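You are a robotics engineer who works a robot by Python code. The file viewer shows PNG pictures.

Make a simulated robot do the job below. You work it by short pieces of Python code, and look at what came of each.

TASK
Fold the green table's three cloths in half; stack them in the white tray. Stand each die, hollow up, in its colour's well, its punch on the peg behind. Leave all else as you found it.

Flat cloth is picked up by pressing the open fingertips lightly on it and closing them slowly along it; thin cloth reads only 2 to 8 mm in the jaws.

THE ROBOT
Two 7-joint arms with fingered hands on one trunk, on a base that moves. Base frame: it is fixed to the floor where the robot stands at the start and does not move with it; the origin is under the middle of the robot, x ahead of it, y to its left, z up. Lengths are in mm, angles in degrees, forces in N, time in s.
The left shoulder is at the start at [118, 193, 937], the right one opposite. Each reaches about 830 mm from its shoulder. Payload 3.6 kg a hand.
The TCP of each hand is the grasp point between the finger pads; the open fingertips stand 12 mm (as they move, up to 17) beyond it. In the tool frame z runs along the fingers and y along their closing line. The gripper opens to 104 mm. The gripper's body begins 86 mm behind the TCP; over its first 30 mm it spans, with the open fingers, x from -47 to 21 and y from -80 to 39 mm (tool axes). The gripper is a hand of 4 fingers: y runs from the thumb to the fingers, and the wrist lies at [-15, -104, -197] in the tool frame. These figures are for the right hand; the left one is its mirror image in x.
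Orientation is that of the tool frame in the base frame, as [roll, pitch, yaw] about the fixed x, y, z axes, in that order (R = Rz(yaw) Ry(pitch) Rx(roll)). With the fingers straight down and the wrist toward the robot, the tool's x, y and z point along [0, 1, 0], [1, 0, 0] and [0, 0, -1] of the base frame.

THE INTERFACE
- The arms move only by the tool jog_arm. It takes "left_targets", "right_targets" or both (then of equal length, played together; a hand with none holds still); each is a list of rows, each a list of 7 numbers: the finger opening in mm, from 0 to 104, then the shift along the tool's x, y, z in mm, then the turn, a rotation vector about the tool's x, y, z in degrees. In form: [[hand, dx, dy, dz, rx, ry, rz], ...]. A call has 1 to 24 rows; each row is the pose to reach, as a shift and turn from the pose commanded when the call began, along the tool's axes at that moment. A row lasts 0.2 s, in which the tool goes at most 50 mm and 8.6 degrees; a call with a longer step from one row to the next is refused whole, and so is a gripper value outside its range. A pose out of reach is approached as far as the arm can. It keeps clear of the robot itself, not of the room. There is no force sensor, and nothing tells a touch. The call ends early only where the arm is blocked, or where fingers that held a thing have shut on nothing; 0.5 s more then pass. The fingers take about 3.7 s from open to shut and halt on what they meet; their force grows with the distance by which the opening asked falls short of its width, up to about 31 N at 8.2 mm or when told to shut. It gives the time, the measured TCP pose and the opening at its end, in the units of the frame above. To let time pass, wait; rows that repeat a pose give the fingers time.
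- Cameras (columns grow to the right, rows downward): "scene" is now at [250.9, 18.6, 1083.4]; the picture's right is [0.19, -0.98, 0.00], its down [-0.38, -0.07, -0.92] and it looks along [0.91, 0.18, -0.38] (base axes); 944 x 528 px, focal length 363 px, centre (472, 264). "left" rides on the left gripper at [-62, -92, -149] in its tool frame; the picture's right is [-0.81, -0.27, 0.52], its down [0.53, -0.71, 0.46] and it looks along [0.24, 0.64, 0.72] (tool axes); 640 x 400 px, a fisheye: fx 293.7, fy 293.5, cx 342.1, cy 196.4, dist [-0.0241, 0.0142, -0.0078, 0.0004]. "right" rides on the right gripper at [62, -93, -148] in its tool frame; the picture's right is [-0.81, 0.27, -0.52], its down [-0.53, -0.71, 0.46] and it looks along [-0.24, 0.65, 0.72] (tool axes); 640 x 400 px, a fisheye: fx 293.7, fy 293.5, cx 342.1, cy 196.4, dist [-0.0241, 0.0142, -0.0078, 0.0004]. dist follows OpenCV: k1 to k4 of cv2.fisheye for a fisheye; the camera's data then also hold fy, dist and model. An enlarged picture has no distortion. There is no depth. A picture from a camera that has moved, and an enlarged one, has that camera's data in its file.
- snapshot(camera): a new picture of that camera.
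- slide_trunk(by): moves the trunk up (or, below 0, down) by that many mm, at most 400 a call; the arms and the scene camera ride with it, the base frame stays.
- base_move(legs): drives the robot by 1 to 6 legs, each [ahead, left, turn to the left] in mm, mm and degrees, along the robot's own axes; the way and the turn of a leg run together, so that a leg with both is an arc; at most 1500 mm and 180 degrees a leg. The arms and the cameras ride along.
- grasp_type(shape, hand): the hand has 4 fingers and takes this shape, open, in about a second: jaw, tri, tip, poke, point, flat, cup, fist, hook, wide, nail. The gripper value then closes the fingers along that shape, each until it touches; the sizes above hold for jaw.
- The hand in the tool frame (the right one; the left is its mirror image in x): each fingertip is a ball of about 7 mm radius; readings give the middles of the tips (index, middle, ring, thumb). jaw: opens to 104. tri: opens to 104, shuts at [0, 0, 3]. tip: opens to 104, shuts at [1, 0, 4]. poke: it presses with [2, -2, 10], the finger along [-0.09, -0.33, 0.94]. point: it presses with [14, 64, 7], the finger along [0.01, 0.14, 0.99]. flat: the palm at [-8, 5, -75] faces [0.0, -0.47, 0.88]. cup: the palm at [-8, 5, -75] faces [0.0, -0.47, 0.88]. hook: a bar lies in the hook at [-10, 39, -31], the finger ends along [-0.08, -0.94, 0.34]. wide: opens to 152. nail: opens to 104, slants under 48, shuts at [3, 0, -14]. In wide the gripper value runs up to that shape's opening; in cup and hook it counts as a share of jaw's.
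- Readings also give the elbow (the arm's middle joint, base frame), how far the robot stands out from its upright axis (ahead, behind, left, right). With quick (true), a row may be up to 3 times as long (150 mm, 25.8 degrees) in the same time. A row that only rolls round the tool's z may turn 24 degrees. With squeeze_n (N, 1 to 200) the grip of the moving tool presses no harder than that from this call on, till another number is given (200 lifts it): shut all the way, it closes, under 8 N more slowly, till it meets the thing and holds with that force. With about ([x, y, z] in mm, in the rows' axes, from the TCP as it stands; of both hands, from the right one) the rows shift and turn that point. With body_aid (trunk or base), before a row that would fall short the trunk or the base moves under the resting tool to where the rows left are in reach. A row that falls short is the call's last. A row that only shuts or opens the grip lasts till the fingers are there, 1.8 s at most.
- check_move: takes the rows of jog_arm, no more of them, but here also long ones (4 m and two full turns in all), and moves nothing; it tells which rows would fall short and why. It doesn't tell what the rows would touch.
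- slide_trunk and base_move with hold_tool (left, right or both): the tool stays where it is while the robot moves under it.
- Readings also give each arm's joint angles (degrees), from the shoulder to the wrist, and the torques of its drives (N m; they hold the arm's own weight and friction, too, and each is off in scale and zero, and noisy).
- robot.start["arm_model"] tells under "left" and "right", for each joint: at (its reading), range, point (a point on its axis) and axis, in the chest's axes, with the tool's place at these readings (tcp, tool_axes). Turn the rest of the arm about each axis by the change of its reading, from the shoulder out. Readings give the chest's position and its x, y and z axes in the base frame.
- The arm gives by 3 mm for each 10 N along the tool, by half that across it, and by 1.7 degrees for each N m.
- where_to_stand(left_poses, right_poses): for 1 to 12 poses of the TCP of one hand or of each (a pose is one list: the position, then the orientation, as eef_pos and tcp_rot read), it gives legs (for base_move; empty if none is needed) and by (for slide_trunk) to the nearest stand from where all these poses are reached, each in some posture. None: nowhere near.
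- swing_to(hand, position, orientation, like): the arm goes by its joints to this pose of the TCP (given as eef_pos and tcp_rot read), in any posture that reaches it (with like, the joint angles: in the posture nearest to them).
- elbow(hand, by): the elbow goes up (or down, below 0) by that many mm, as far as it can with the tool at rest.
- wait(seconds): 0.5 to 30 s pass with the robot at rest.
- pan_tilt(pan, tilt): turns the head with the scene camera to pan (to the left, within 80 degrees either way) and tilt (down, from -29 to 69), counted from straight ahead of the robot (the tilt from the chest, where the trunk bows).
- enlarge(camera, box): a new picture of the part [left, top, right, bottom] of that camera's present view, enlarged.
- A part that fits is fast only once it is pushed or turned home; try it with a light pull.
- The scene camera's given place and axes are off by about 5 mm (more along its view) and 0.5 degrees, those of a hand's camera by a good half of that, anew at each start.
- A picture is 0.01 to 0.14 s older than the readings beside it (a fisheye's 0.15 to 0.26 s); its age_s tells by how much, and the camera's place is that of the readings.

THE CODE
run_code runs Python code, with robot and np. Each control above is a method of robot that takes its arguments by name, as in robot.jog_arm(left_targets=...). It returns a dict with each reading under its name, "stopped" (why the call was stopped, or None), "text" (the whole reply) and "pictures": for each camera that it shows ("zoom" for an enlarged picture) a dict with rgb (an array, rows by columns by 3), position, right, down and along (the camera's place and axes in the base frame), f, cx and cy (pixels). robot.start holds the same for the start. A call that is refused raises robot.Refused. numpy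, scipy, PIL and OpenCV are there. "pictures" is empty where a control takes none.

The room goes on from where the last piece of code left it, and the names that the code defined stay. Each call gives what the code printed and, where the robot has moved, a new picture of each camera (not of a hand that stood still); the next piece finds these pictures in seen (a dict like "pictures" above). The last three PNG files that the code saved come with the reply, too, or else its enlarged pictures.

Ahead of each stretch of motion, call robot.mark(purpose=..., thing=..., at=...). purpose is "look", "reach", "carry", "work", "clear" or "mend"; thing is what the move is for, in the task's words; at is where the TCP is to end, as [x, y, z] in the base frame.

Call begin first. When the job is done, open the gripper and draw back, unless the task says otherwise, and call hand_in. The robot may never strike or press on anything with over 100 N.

Request:
begin()

```text
The code runs in /workdir/runs/start0.
clock: 0.0
left_eef_pos: [464.8, 212.5, 934.2]
left_tcp_rot: [179.9, 0.0, 89.9]
left_gripper_width: 103.6
left_shape: jaw
left_fingertips: [[-6.3, 58.2, 3.0], [10.9, 59.6, 4.2], [28.3, 59.8, 0.3], [-0.2, -59.2, 1.7]]
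left_joint angles: [152.3, 65.6, -69.6, 128.8, 88.4, -98.5, 61.9]
left_joint torques: [9.82, -3.9, 5.16, -1.43, -0.59, 0.32, 0.06]
left_elbow: [258.0, 465.0, 1001.0]
right_eef_pos: [458.1, -195.0, 949.7]
right_tcp_rot: [-179.9, 0.0, 90.0]
right_gripper_width: 103.6
right_shape: jaw
right_fingertips: [[6.2, 57.6, 3.2], [-11.0, 59.7, 4.8], [-28.7, 59.7, 0.1], [0.4, -58.4, 1.9]]
right_joint angles: [154.4, 61.5, -68.4, 127.9, -89.5, 101.4, -114.8]
right_joint torques: [9.24, -2.72, 5.72, -3.03, -0.51, -0.34, 0.11]
right_elbow: [272.0, -454.0, 1014.0]
trunk travel left (down, up): [-168.0, 368.0]
robot x, y, heading: [1.5, 1.6, 0.0]
stands out: [540.0, 300.0, 530.0, 520.0]
chest position: [102.8, 0.0, 949.8]
chest axes: [[0.7516, 0.0, -0.6597], [0.0, 1.0, 0.0], [0.6597, 0.0, 0.7516]]
head pan, tilt: [11.2, 22.5]
at 0 s; pictures: scene, right, left
```

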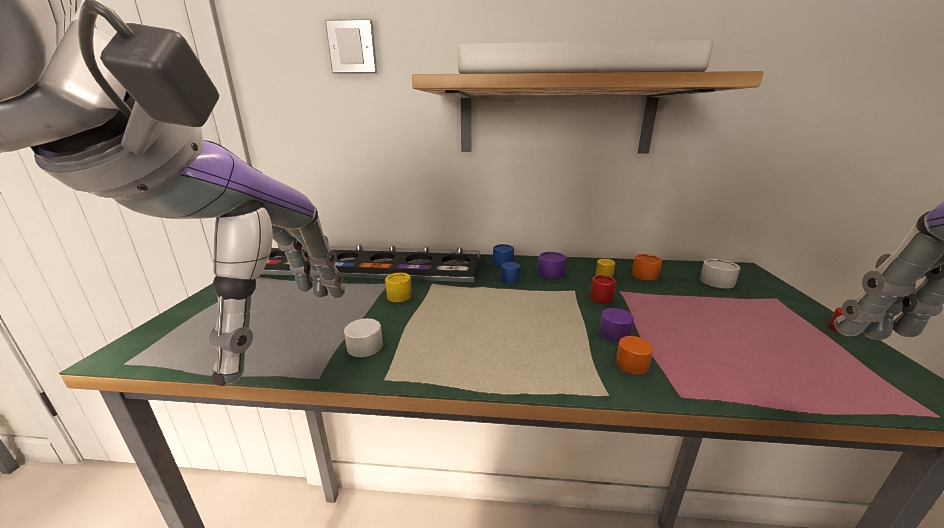

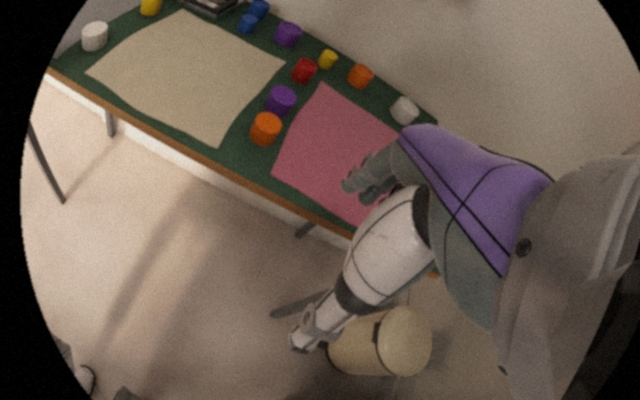

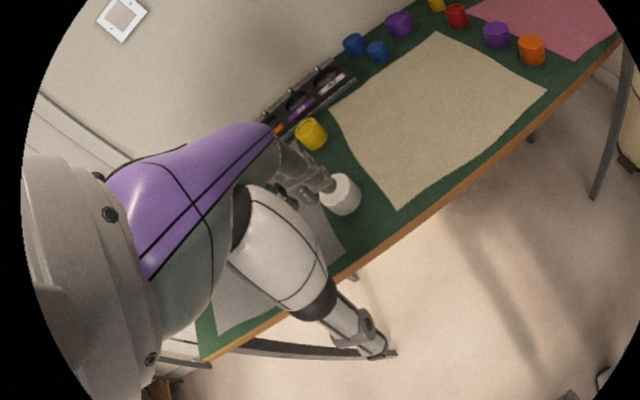

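```python
import json, os
s=robot.start
for k,v in s.items():
    if k=='pictures':
        for c,p in v.items():
            print(c,{a:(b if a!='rgb' else b.shape) for a,b in p.items()})
    elif k!='text':
        print(k,v)
print(os.getcwd(), os.listdir('.'))
print([m for m in dir(robot) if not m.startswith('_')])
r1=robot.enlarge(camera='scene',box=[250,215,530,315])
r2=robot.enlarge(camera='scene',box=[480,220,760,390])
r3=robot.enlarge(camera='scene',box=[400,10,780,160])
```

```text
stopped None
clock 0.0
left_eef_pos [464.8, 212.5, 934.2]
left_tcp_rot [179.9, 0.0, 89.9]
left_gripper_width 103.6
left_shape jaw
left_fingertips [[-6.3, 58.2, 3.0], [10.9, 59.6, 4.2], [28.3, 59.8, 0.3], [-0.2, -59.2, 1.7]]
left_joint angles [152.3, 65.6, -69.6, 128.8, 88.4, -98.5, 61.9]
left_joint torques [9.82, -3.9, 5.16, -1.43, -0.59, 0.32, 0.06]
left_elbow [258.0, 465.0, 1001.0]
right_eef_pos [458.1, -195.0, 949.7]
right_tcp_rot [-179.9, 0.0, 90.0]
right_gripper_width 103.6
right_shape jaw
right_fingertips [[6.2, 57.6, 3.2], [-11.0, 59.7, 4.8], [-28.7, 59.7, 0.1], [0.4, -58.4, 1.9]]
right_joint angles [154.4, 61.5, -68.4, 127.9, -89.5, 101.4, -114.8]
right_joint torques [9.24, -2.72, 5.72, -3.03, -0.51, -0.34, 0.11]
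right_elbow [272.0, -454.0, 1014.0]
trunk travel left (down, up) [-168.0, 368.0]
robot x, y, heading [1.5, 1.6, 0.0]
stands out [540.0, 300.0, 530.0, 520.0]
chest position [102.8, 0.0, 949.8]
chest axes [[0.7516, 0.0, -0.6597], [0.0, 1.0, 0.0], [0.6597, 0.0, 0.7516]]
head pan, tilt [11.2, 22.5]
scene {'position': array([ 250.9,   18.6, 1083.4]), 'right': array([ 0.1941, -0.981 ,  0.    ]), 'down': array([-0.3754, -0.0743, -0.9239]), 'along': array([ 0.9063,  0.1793, -0.3827]), 'f': 363.1, 'cx': 472.0, 'cy': 264.0, 'age_s': 0.032, 'rgb': (528, 944, 3)}
right {'position': array([ 366. , -133.6, 1098.2]), 'right': array([ 0.2747, -0.8112,  0.5162]), 'down': array([-0.7138, -0.5317, -0.4557]), 'along': array([ 0.6441, -0.2433, -0.7252]), 'f': 293.7, 'cx': 342.1, 'cy': 196.4, 'fy': 293.5, 'dist': array([-0.0241,  0.0142, -0.0078,  0.0004]), 'model': 'fisheye', 'age_s': 0.166, 'rgb': (400, 640, 3)}
left {'position': array([ 372.1,  150.7, 1082.6]), 'right': array([-0.2756, -0.8097, -0.5182]), 'down': array([-0.7111,  0.5344, -0.4569]), 'along': array([ 0.6468,  0.2426, -0.7231]), 'f': 293.7, 'cx': 342.1, 'cy': 196.4, 'fy': 293.5, 'dist': array([-0.0241,  0.0142, -0.0078,  0.0004]), 'model': 'fisheye', 'age_s': 0.22, 'rgb': (400, 640, 3)}
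arm_model {'left': {'at': [152.31, 65.57, -69.62, 128.76, 88.45, -98.47, 61.85], 'range': [[-66.0, 170.0], [-23.0, 147.0], [-147.0, 147.0], [2.0, 144.0], [-164.0, 164.0], [-115.0, 115.0], [-172.0, 172.0]], 'point': [[20.0, 124.6, 0.0], [20.0, 192.6, 0.0], [38.0, 277.8, 34.3], [82.5, 465.4, 141.0], [83.8, 398.6, 210.9], [73.7, 227.8, 306.1], [127.5, 227.7, 295.0]], 'axis': [[0.0, -1.0, 0.0], [-0.8855, 0.0, 0.4647], [-0.1922, -0.9105, -0.3662], [0.9774, -0.144, -0.1548], [0.0515, 0.8723, -0.4862], [-0.1785, -0.471, -0.8639], [-0.9795, 0.0014, 0.2016]], 'slides': [False, False, False, False, False, False, False], 'tcp': [282.4, 212.5, 227.1], 'tool_axes': [[0.0016, 1.0, 0.0005], [0.7505, -0.0015, 0.6609], [0.6609, -0.0006, -0.7505]]}, 'right': {'at': [154.38, 61.54, -68.43, 127.87, -89.46, 101.37, -114.83], 'range': [[-66.0, 170.0], [-23.0, 147.0], [-147.0, 147.0], [2.0, 144.0], [-164.0, 164.0], [-115.0, 115.0], [-172.0, 172.0]], 'point': [[20.0, -124.6, 0.0], [20.0, -192.6, 0.0], [39.3, -274.9, 40.2], [84.9, -454.0, 160.2], [80.0, -384.3, 227.0], [58.7, -210.1, 313.9], [112.5, -210.1, 302.6]], 'axis': [[0.0, -1.0, 0.0], [0.9017, 0.0, -0.4324], [0.2061, -0.8792, 0.4297], [-0.9783, -0.1752, 0.1107], [-0.1091, 0.8896, 0.4436], [-0.1855, 0.4202, -0.8883], [0.9789, 0.0002, -0.2043]], 'slides': [False, False, False, False, False, False, False], 'tcp': [267.2, -195.0, 234.3], 'tool_axes': [[-0.0001, 1.0, 0.0004], [0.7523, -0.0001, 0.6588], [0.6588, 0.0004, -0.7523]]}}
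/workdir/runs/start0 ['now.json', '.link', '.new', '.mark', '.shown', 'printed.txt', 'pics']
['Refused', 'start']
at 0 s; pictures: 002_zoom.png, 003_zoom.png, 004_zoom.png
```

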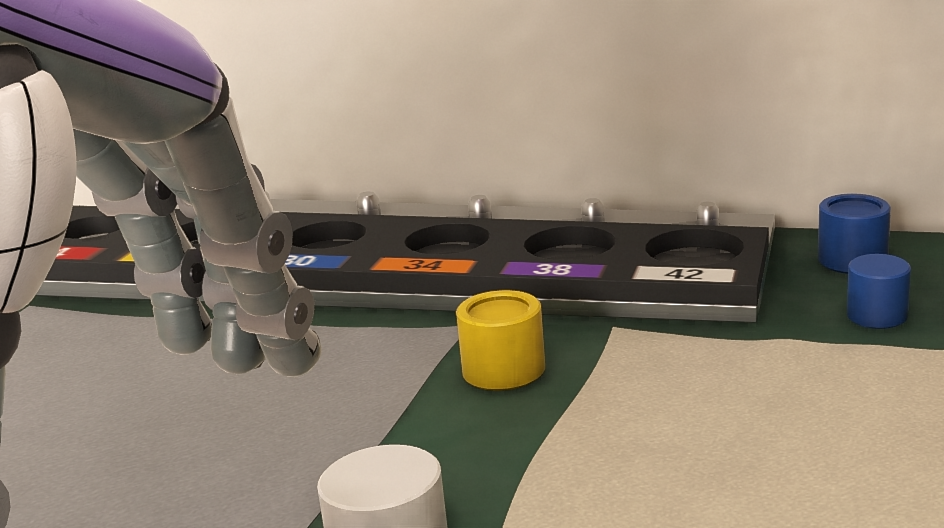

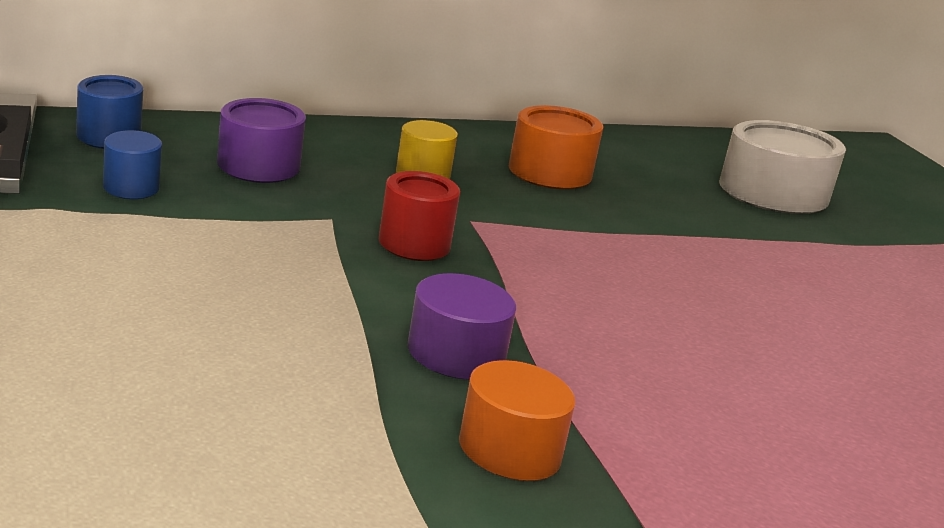

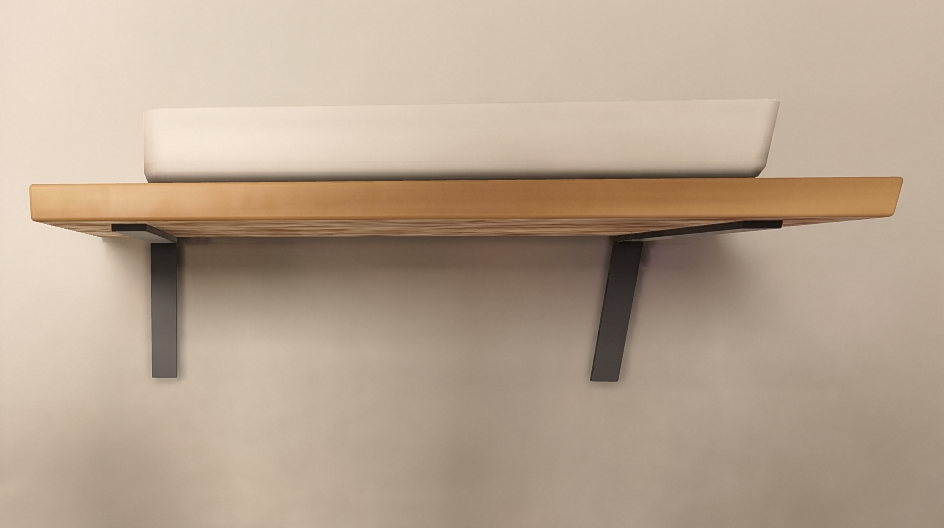

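```python
import cv2
from PIL import Image, ImageDraw
from scipy.spatial.transform import Rotation as Rot
np.set_printoptions(precision=1,suppress=True,linewidth=160)
def axes(p): return np.array([p['right'],p['down'],p['along']],float)
def ray(p,u,v):
    if p.get('model')=='fisheye':
        x=(u-p['cx'])/p['f']; y=(v-p['cy'])/p['fy']; td=np.hypot(x,y); k=p['dist']; t=td
        for _ in range(20): t=td/(1+k[0]*t**2+k[1]*t**4+k[2]*t**6+k[3]*t**8)
        d=np.array([np.sin(t)*x/td,np.sin(t)*y/td,np.cos(t)]) if td>1e-9 else np.array([0,0,1.])
    else:
        d=np.array([(u-p['cx'])/p['f'],(v-p['cy'])/p['f'],1.])
    d=axes(p).T@d
    return np.array(p['position'],float),d/np.linalg.norm(d)
def proj(p,X):
    X=np.atleast_2d(np.array(X,float)); c=(X-np.array(p['position']))@axes(p).T
    if p.get('model')=='fisheye':
        r=np.hypot(c[:,0],c[:,1])+1e-12; t=np.arctan2(r,c[:,2]); k=p['dist']
        td=t*(1+k[0]*t**2+k[1]*t**4+k[2]*t**6+k[3]*t**8)
        o=np.stack([p['cx']+p['f']*td*c[:,0]/r,p['cy']+p['fy']*td*c[:,1]/r],1)
    else: o=np.stack([p['cx']+p['f']*c[:,0]/c[:,2],p['cy']+p['f']*c[:,1]/c[:,2]],1)
    return o
def onz(p,u,v,z):
    o,d=ray(p,u,v); return o+d*(z-o[2])/d[2]
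def tri(obs):
    A=np.zeros((3,3));b=np.zeros(3);R=[]
    for p,u,v in obs:
        o,d=ray(p,u,v);M=np.eye(3)-np.outer(d,d);A+=M;b+=M@o;R.append((o,M))
    X=np.linalg.solve(A,b)
    return X,np.array([np.linalg.norm(M@(X-o)) for o,M in R])
def save(a,name,scale=1):
    im=Image.fromarray(np.asarray(a).astype(np.uint8))
    if scale!=1: im=im.resize((int(im.width*scale),int(im.height*scale)),Image.BICUBIC)
    im.save(name)
P0=robot.start['pictures']
S,Rr,Ll=P0['scene'],P0['right'],P0['left']
for n,ob in dict(beigeFR=[(S,608,395),(Rr,220,145),(Ll,547,90)],beigeFL=[(S,386,379),(Rr,86,73),(Ll,397,210)],beigeBR=[(S,575,291),(Rr,286,60),(Ll,438,31)],beigeBL=[(S,432,284),(Rr,182,9),(Ll,327,108)],pinkFL=[(S,681,397),(Rr,271,174),(Ll,574,60)],pinkBL=[(S,620,291),(Rr,321,82)],orange=[(S,635,343),(Rr,268,121),(Ll,532,42)]).items():
    print(n,*tri(ob))
save(Rr['rgb'],'a.png',2);save(Ll['rgb'],'b.png',2);save(S['rgb'],'c.png',2)
```

```text
beigeFR [582.  -62.  805.1] [3.9 4.4 2. ]
beigeFL [563.5 186.8 797.1] [4.  1.2 3. ]
beigeBR [821.4 -40.6 808.9] [4.7 2.9 2.2]
beigeBL [812.1 207.3 802.4] [4.6 3.8 4.9]
pinkFL [ 589.8 -136.1  808.3] [3.8 2.3 2.3]
pinkBL [ 814.6 -114.8  817.2] [0.5 0.5]
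orange [635.2 -94.9 837.3] [3.3 1.8 1.8]
at 0 s; pictures: a.png, b.png, c.png
```

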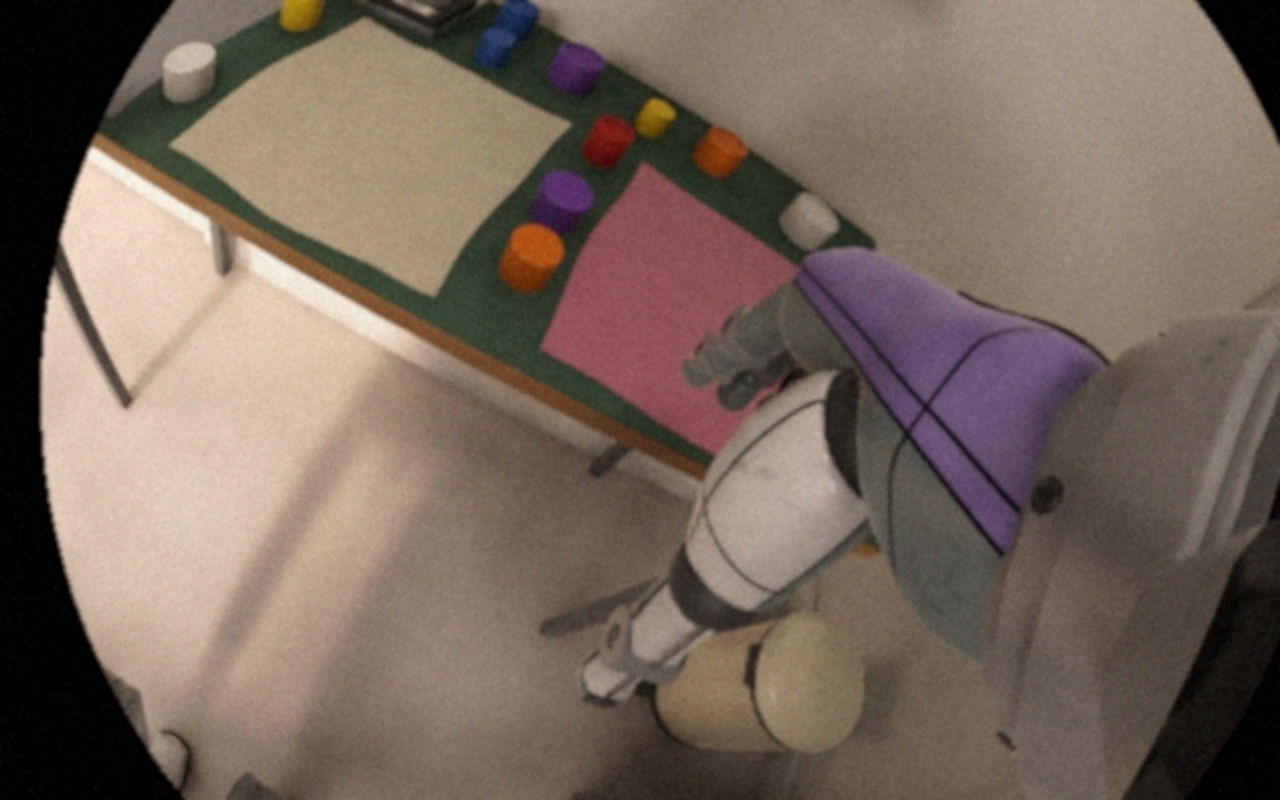

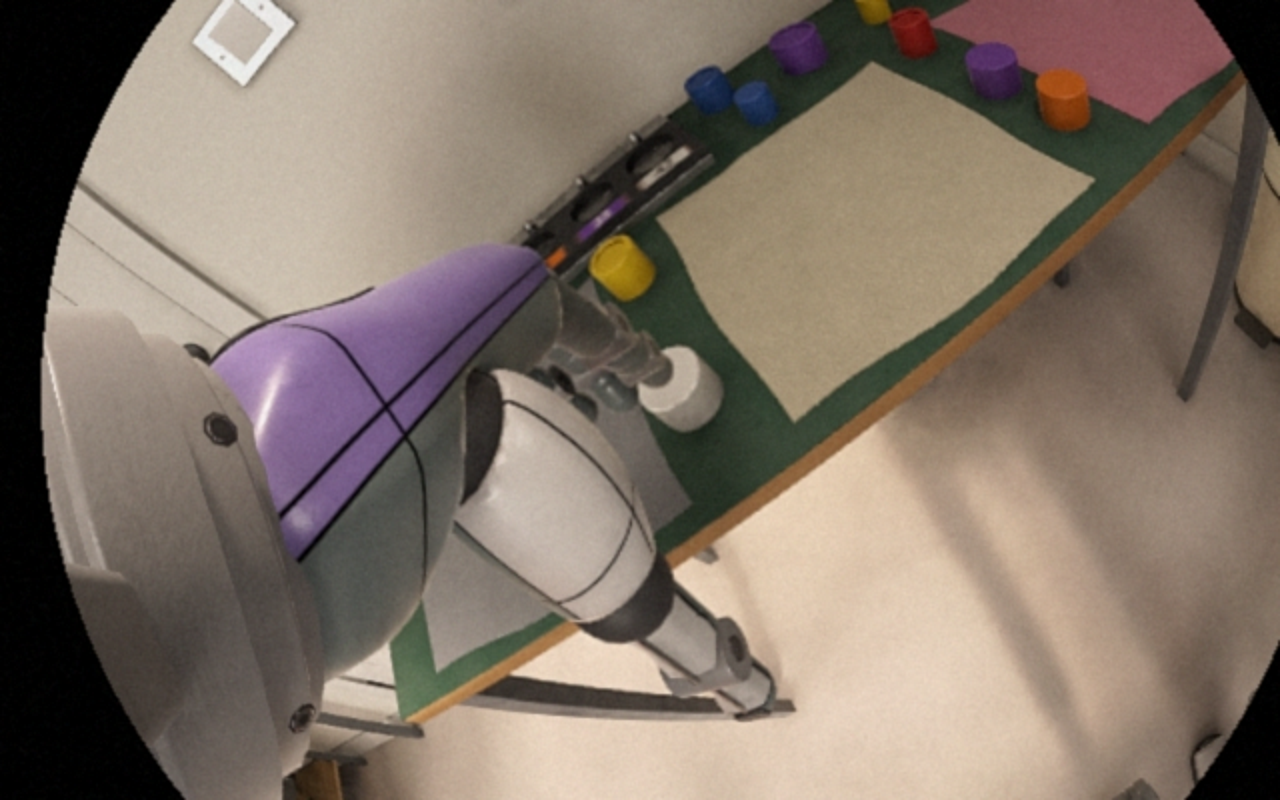

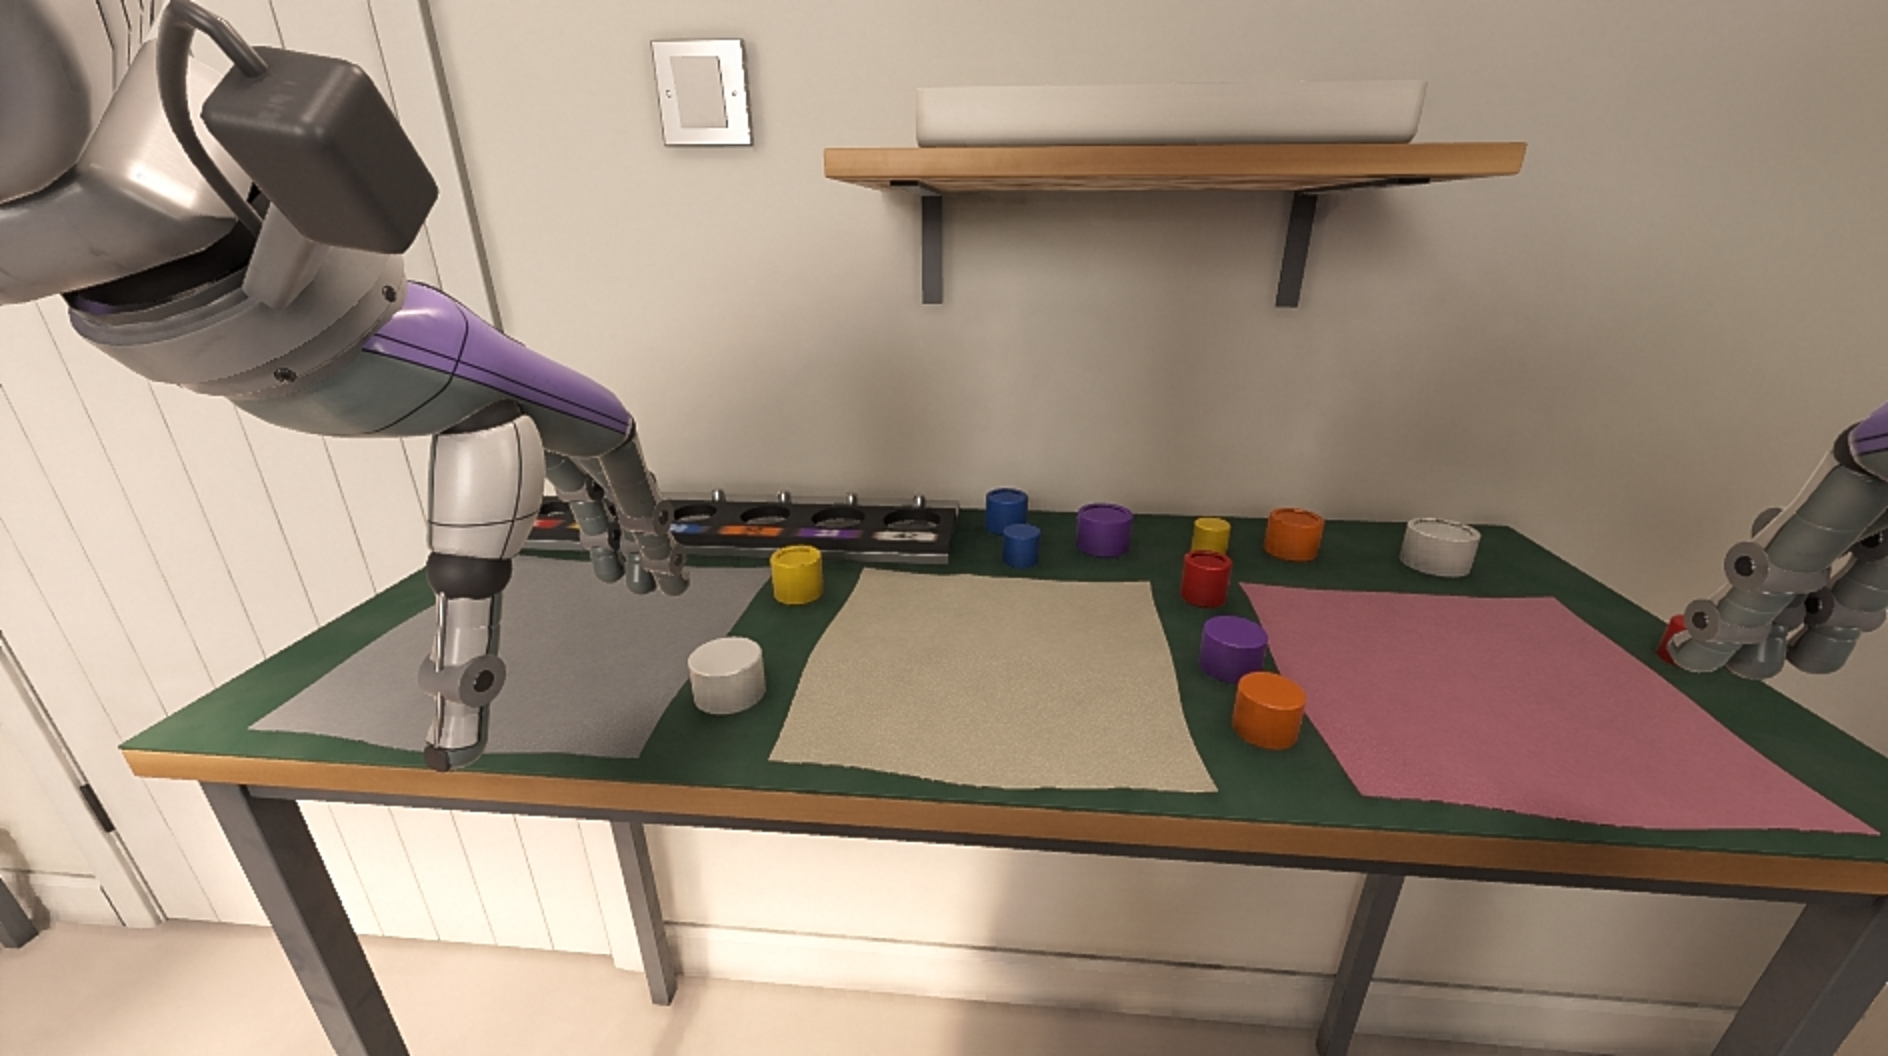

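```python
zt=803
pts=dict(tFL=(60,373),tFRish=(943,430),tBR=(754,263),tBmid=(482,254),tRight=(943,379),tLeft=(212,287),
 gFL=(125,363),gFR=(320,378),gBR=(385,284),bFL=(386,379),bFR=(608,395),bBR=(575,291),bBL=(431,284),pFL=(681,397),pFR=(940,416),pBR=(778,299),pBL=(620,291),rackFR=(474,281))
for k,(u,v) in pts.items(): print(k,onz(S,u,v,zt))
def topview(p,z,x0=480,x1=1050,y0=-600,y1=680,s=1.2):
    xs=np.arange(x1,x0,-1/s);ys=np.arange(y1,y0,-1/s)
    X,Y=np.meshgrid(xs,ys,indexing='ij')
    uv=proj(p,np.stack([X.ravel(),Y.ravel(),np.full(X.size,z)],1)).astype(np.float32)
    im=cv2.remap(p['rgb'],uv[:,0].reshape(X.shape),uv[:,1].reshape(X.shape),cv2.INTER_CUBIC)
    im=np.ascontiguousarray(im)
    for x in range(int(np.ceil(x0/50)*50),int(x1),50):
        r=int((x1-x)*s); cv2.line(im,(0,r),(14,r),(255,255,0),1); cv2.putText(im,str(x),(16,r+4),0,0.4,(255,255,0),1)
    for y in range(int(np.ceil(y0/50)*50),int(y1),50):
        c=int((y1-y)*s); cv2.line(im,(c,0),(c,14),(255,255,0),1); cv2.putText(im,str(y),(c-12,26),0,0.4,(255,255,0),1)
    for x in range(int(np.ceil(x0/50)*50),int(x1),50):
        for y in range(int(np.ceil(y0/50)*50),int(y1),50):
            cv2.circle(im,(int((y1-y)*s),int((x1-x)*s)),1,(0,255,255),-1)
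    return im
save(topview(S,zt),'a.png')
print(robot.where_to_stand(left_poses=[[850,60,1200,180,0,90]],right_poses=[[850,-180,1200,180,0,90]]))
```

```text
tFL [494.5 558.2 803. ]
tFRish [ 594.5 -374.   803. ]
tBR [1031.3 -411.   803. ]
tBmid [974.5 139.7 803. ]
tRight [ 682.4 -445.1  803. ]
tLeft [723.4 576.  803. ]
gFL [524.2 503.1 803. ]
gFR [545.6 254.8 803. ]
gBR [793.6 283.9 803. ]
bFL [558.8 179.8 803. ]
bFR [581.2 -65.6 803. ]
bBR [830.7 -46.3 803. ]
bBL [809.5 203.5 803. ]
pFL [ 593.3 -141.8  803. ]
pFR [ 615.1 -388.2  803. ]
pBR [ 865.3 -370.5  803. ]
pBL [ 845.7 -121.8  803. ]
rackFR [836.6 130.8 803. ]
{'stopped': None, 'text': 'legs: [[300.0, 0.0, 0.0]]\nby: 200.0', 'legs': [[300.0, 0.0, 0.0]], 'by': 200.0, 'pictures': {}}
at 0 s; pictures: scene, a.png
```

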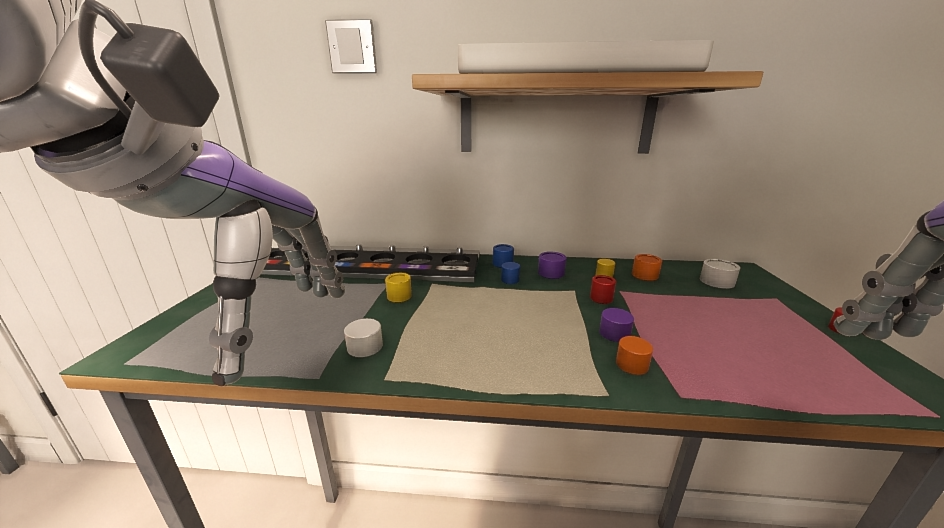

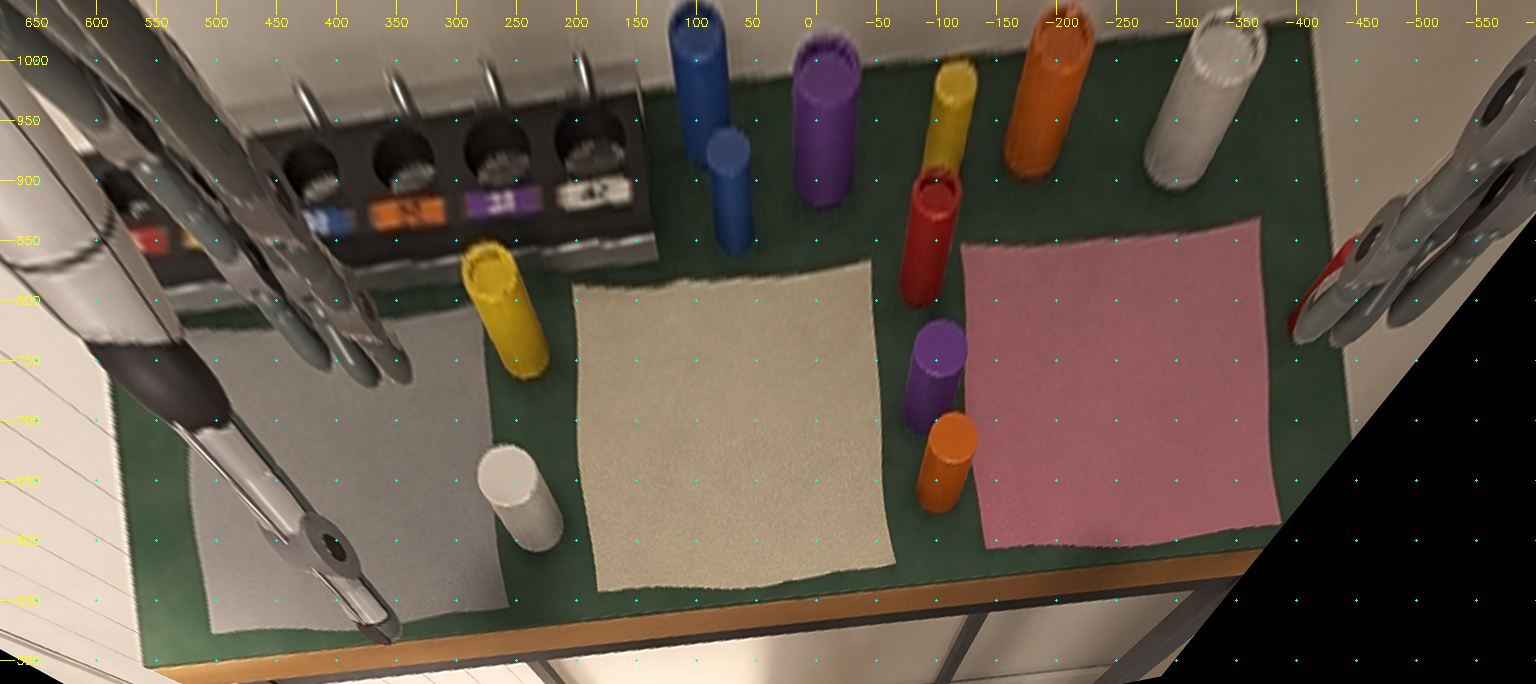

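```python
def show(r,keys=None):
    for k,v in r.items():
        if k in('text','pictures'): continue
        if keys is None or any(x in k for x in keys): print(k,v)
robot.mark(purpose='look',thing='white tray and cloths',at=[460,0,1240])
r=robot.slide_trunk(by=300); show(r)
r=robot.pan_tilt(pan=5,tilt=38); show(r,['head','stopped'])
last=r
```

```text
stopped None
clock 4.2
left_eef_pos [465.1, 212.5, 1233.1]
left_tcp_rot [180.0, 0.2, 89.9]
left_gripper_width 103.6
left_shape jaw
left_fingertips [[-6.3, 58.2, 3.0], [10.9, 59.6, 4.2], [28.3, 59.8, 0.3], [-0.2, -59.2, 1.7]]
left_joint angles [107.7, 53.0, -46.7, 116.6, 73.1, -107.8, 52.1]
left_joint torques [13.22, -1.48, 5.59, 0.19, -0.48, 0.3, 0.08]
left_elbow [256.0, 429.0, 1250.0]
right_eef_pos [458.7, -194.9, 1248.3]
right_tcp_rot [-179.7, 0.0, 90.1]
right_gripper_width 103.6
right_shape jaw
right_fingertips [[6.2, 57.6, 3.2], [-11.0, 59.7, 4.8], [-28.7, 59.7, 0.1], [0.4, -58.4, 1.9]]
right_joint angles [116.7, 52.4, -55.1, 116.0, -102.6, 106.2, -124.0]
right_joint torques [12.23, -0.47, 6.49, -1.79, -0.42, -0.42, 0.09]
right_elbow [256.0, -425.0, 1279.0]
trunk travel left (down, up) [-468.0, 68.0]
robot x, y, heading [1.5, 1.6, 0.0]
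stands out [540.0, 260.0, 510.0, 500.0]
chest position [31.4, 0.1, 1248.1]
chest axes [[0.935, 0.0, -0.3547], [0.0, 1.0, -0.0001], [0.3547, 0.0001, 0.935]]
head pan, tilt [11.2, 22.5]
stopped None
robot x, y, heading [1.5, 1.6, 0.0]
head pan, tilt [5.1, 38.0]
at 5 s; pictures: scene, right, left
```

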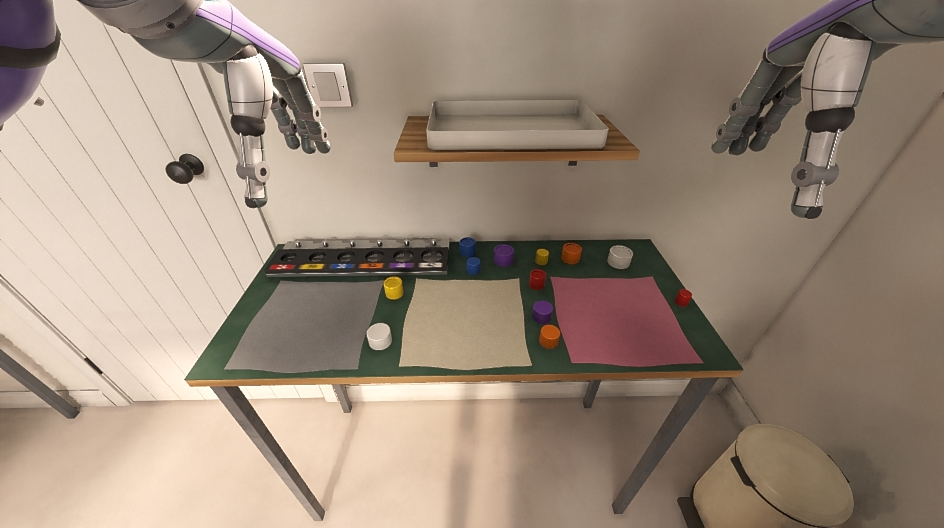

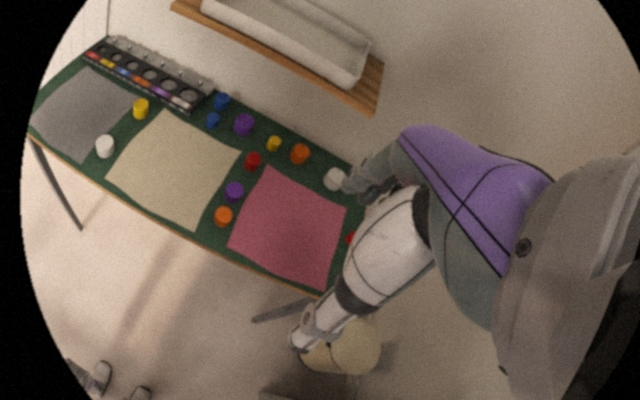

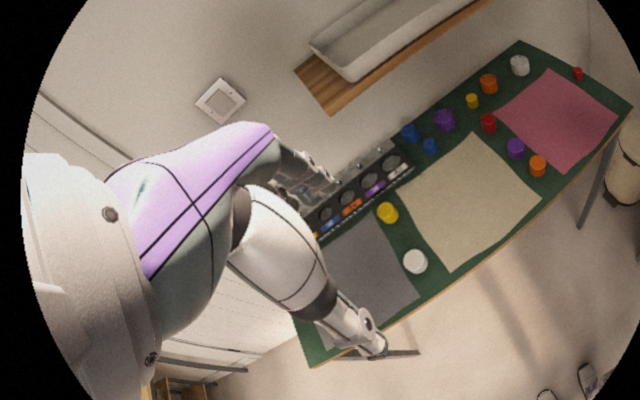

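```python
P1=dict(seen); S1=P1['scene']
print({a:b for a,b in S1.items() if a!='rgb'})
def zoom(cam,box):
    return robot.enlarge(camera=cam,box=[int(b) for b in box])['pictures']['zoom']
Z0tray=r3['pictures']['zoom'];Z0rack=r1['pictures']['zoom'];Z0parts=r2['pictures']['zoom']
Z1tray=zoom('scene',[385,60,650,208])
Z1rack=zoom('scene',[260,200,490,329])
Z1parts=zoom('scene',[450,220,710,365])
print({a:b for a,b in Z1tray.items() if a!='rgb'})
```

```text
{'position': array([ 154.5,    7.9, 1372.5]), 'right': array([ 0.1, -1. ,  0. ]), 'down': array([-0.6, -0.1, -0.8]), 'along': array([ 0.8,  0.1, -0.6]), 'f': 363.1, 'cx': 472.0, 'cy': 264.0, 'age_s': 0.048}
{'position': array([ 154.5,    7.9, 1372.5]), 'right': array([ 0.1, -1. ,  0. ]), 'down': array([-0.6, -0.1, -0.8]), 'along': array([ 0.8,  0.1, -0.6]), 'f': 1293.3, 'cx': 309.9, 'cy': 727.1, 'age_s': 0.048}
at 5 s; pictures: 010_zoom.png, 011_zoom.png, 012_zoom.png
```

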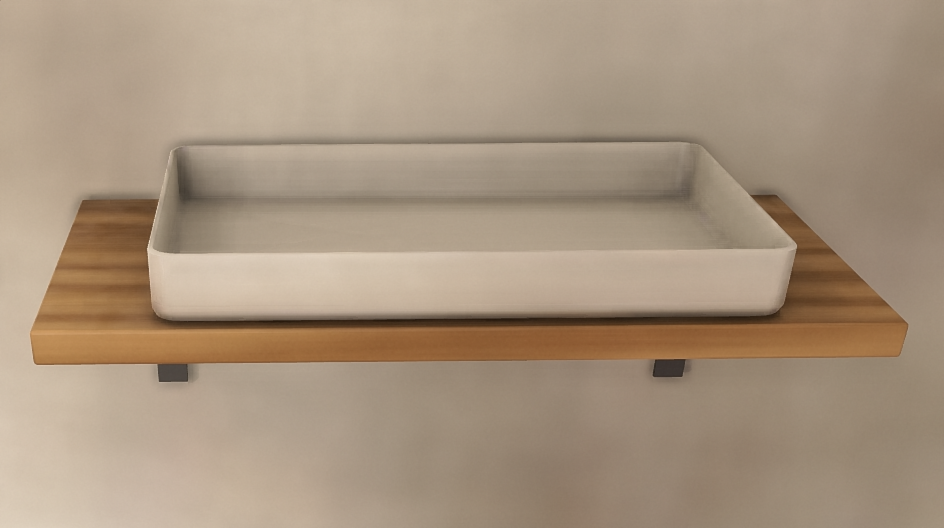

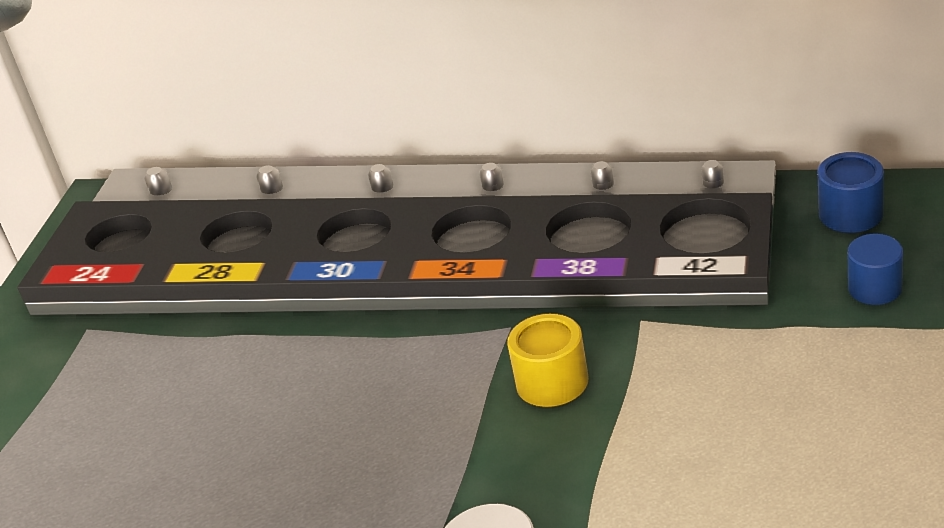

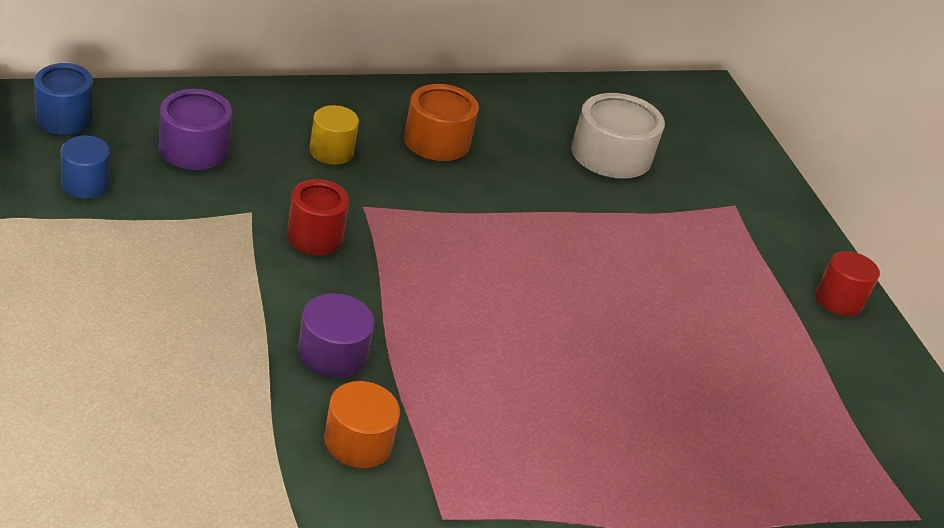

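```python
np.set_printoptions(precision=2,suppress=True,linewidth=160)
R1,L1=P1['right'],P1['left']
Z1front=zoom('scene',[180,260,480,428]); Z1front2=zoom('scene',[450,250,750,418])
obs=dict(
 shelfFLtop=[(Z0tray,30,185),(Z1tray,30,330)],
 shelfFLbot=[(Z0tray,31,221),(Z1tray,33,364)],
 shelfFRtop=[(Z0tray,903,177),(Z1tray,908,323)],
 shelfFRbot=[(Z0tray,894,215),(Z1tray,900,356)],
 trayFL=[(Z0tray,144,110),(Z1tray,148,251)],
 trayFR=[(Z0tray,780,100),(Z1tray,796,247)],
 brL=[(Z0tray,152,377),(Z1tray,160,382)],
 brR=[(Z0tray,618,381),(Z1tray,683,377)],
 bBL=[(Z0rack,612,327),(Z1rack,640,321)],
 gBR=[(Z0rack,459,327),(Z1rack,511,327)],
 rackFRbot=[(Z0rack,756,321),(Z1rack,768,304)],
 rackBRtop=[(Z0rack,775,214),(Z1rack,775,160)],
 rackMidR=[(Z0rack,770,228),(Z1rack,773,193)],
 peg42=[(Z0rack,709,202),(Z1rack,713,162)],
 bBR=[(Z0parts,332,219),(Z1parts,251,212)],
 pBL=[(Z0parts,471,221),(Z1parts,363,207)],
 tBR=[(Z0parts,887,133),(Z1parts,727,70)],
 bluep=[(Z0parts,133,141),(Z1parts,85,150)],
 orangep=[(Z0parts,523,389),(Z1parts,364,407)],
 purplep=[(Z0parts,465,298),(Z1parts,338,319)],
 whited=[(Z0parts,790,138),(Z1parts,622,116)],
)
for k,o in obs.items(): print(k,*tri(o))
save(R1['rgb'],'a.png',2)
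```

```text
shelfFLtop [ 770.44  202.89 1131.75] [0.19 0.19]
shelfFLbot [ 770.07  203.49 1114.25] [0.06 0.06]
shelfFRtop [ 817.99 -236.56 1131.93] [0.53 0.53]
shelfFRbot [ 817.7  -237.14 1114.84] [0.45 0.45]
trayFL [ 786.24  143.28 1167.27] [0. 0.]
trayFR [ 820.05 -173.59 1167.28] [0.38 0.38]
brL [ 988.02  185.79 1013.04] [0.68 0.68]
brR [1029.36 -173.91 1012.75] [0.08 0.08]
bBL [815.03 203.77 801.05] [0.6 0.6]
gBR [798.98 280.31 802.53] [3.68 3.68]
rackFRbot [838.39 130.22 800.42] [0.47 0.47]
rackBRtop [978.58 144.9  809.97] [0.29 0.29]
rackMidR [924.76 138.38 821.07] [0.41 0.41]
peg42 [949.02 181.24 826.07] [0.48 0.48]
bBR [840.36 -47.08 799.32] [0.13 0.13]
pBL [ 851.3  -122.51  800.09] [0.22 0.22]
tBR [1045.33 -417.63  798.45] [0.28 0.28]
bluep [859.89  67.12 829.3 ] [0.17 0.17]
orangep [ 648.34 -103.79  826.27] [0.57 0.57]
purplep [715.03 -93.64 826.62] [0.07 0.07]
whited [ 921.12 -300.94  836.4 ] [0.99 0.99]
at 5 s; pictures: a.png
```

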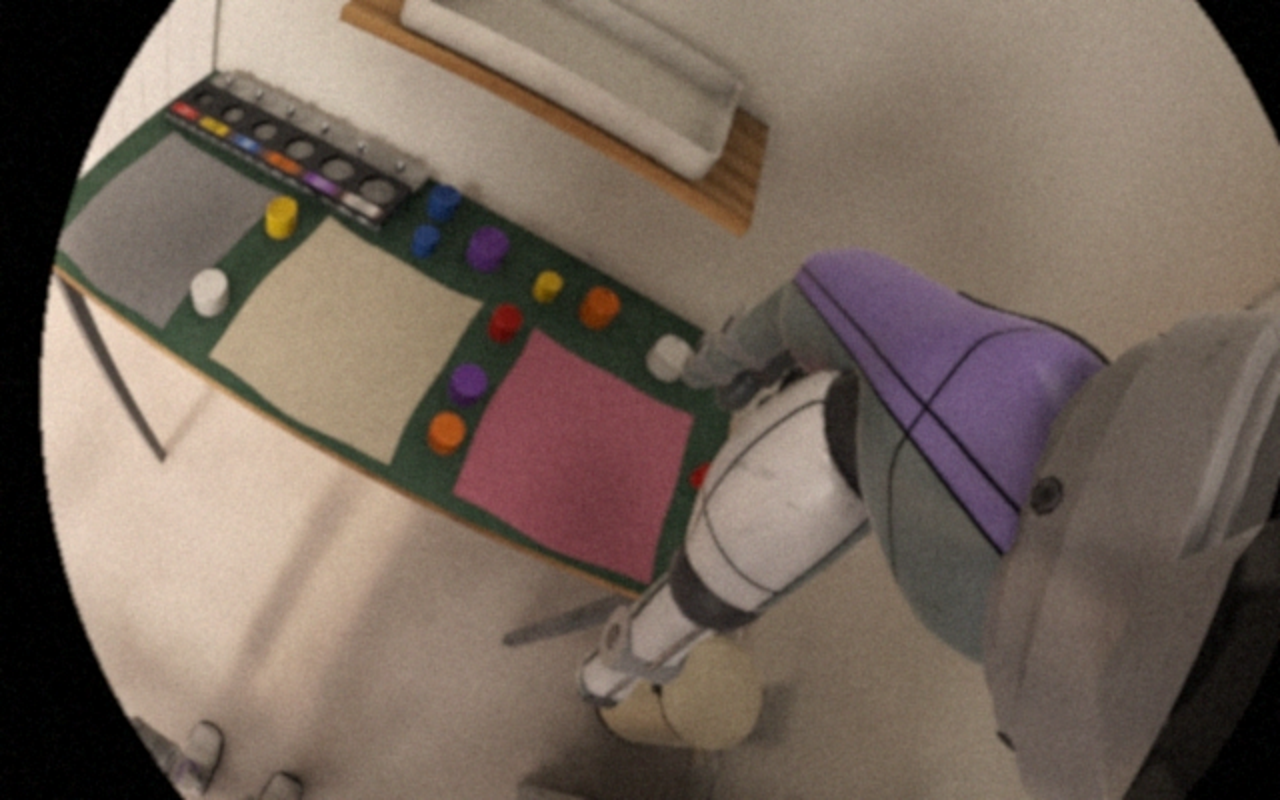

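```python
TH=np.radians(6.2)
def RzM(a): return np.array([[np.cos(a),-np.sin(a),0],[np.sin(a),np.cos(a),0],[0,0,1]])
def T(X): return np.array(X,float)@RzM(TH)       # base -> table frame
def B(X): return np.array(X,float)@RzM(TH).T     # table frame -> base
for k,o in obs.items(): print(k,T(tri(o)[0]))
for k,(u,v,z) in dict(trayBL=(172,146,1167),trayBR=(702,141,1167),shelfBL=(81,200,1132),shelfBR=(776,195,1132),floorB=(430,198,1134),trayFrontBottom=(470,319,1132)).items(): print(k,T(onz(Z1tray,u,v,z)))
def topT(p,z,x0=520,x1=1030,y0=-560,y1=560,s=1.4,step=50):
    xs=x1-np.arange(int((x1-x0)*s))/s;ys=y1-np.arange(int((y1-y0)*s))/s
    X,Y=np.meshgrid(xs,ys,indexing='ij')
    uv=proj(p,B(np.stack([X.ravel(),Y.ravel(),np.full(X.size,z)],1))).astype(np.float32)
    im=np.ascontiguousarray(cv2.remap(p['rgb'],uv[:,0].reshape(X.shape),uv[:,1].reshape(X.shape),cv2.INTER_CUBIC))
    for x in range(int(np.ceil(x0/step)*step),int(x1),step):
        r=int(round((x1-x)*s)); cv2.line(im,(0,r),(10,r),(255,255,0),1); cv2.putText(im,str(x),(12,r+4),0,0.4,(255,255,0),1)
    for y in range(int(np.ceil(y0/step)*step),int(y1),step):
        c=int(round((y1-y)*s)); cv2.line(im,(c,0),(c,10),(255,255,0),1); cv2.putText(im,str(y),(c-12,22),0,0.4,(255,255,0),1)
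    for x in range(int(np.ceil(x0/step)*step),int(x1),step):
        for y in range(int(np.ceil(y0/step)*step),int(y1),step):
            cv2.circle(im,(int(round((y1-y)*s)),int(round((x1-x)*s))),1,(0,255,255),-1)
    return im
save(topT(S1,800),'a.png'); save(Z1front['rgb'],'b.png'); save(Z1front2['rgb'],'c.png')
```

```text
shelfFLtop [ 787.84  118.5  1131.75]
shelfFLbot [ 787.55  119.13 1114.25]
shelfFRtop [ 787.66 -323.52 1131.93]
shelfFRbot [ 787.31 -324.07 1114.84]
trayFL [ 797.11   57.53 1167.27]
trayFR [ 796.5  -261.14 1167.28]
brL [1002.31   77.99 1013.04]
brR [1004.55 -284.06 1012.75]
bBL [832.27 114.56 801.05]
gBR [824.58 192.38 802.53]
rackFRbot [847.55  38.91 800.42]
rackBRtop [988.51  38.37 809.97]
rackMidR [934.3   37.7  821.07]
peg42 [963.04  77.69 826.07]
bBR [ 830.36 -137.56  799.32]
pBL [ 833.09 -213.73  800.09]
tBR [ 994.11 -528.08  798.45]
bluep [862.11 -26.14 829.3 ]
orangep [ 633.34 -173.21  826.27]
purplep [ 700.73 -170.31  826.62]
whited [ 883.23 -398.66  836.4 ]
trayBL [ 994.97   58.53 1167.  ]
trayBR [1000.31 -267.35 1167.  ]
shelfBL [1007.99  119.19 1132.  ]
shelfBR [1010.07 -324.02 1132.  ]
floorB [1000.82 -101.34 1134.  ]
trayFrontBottom [ 797.85 -102.88 1132.  ]
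at 5 s; pictures: a.png, b.png, c.png
```

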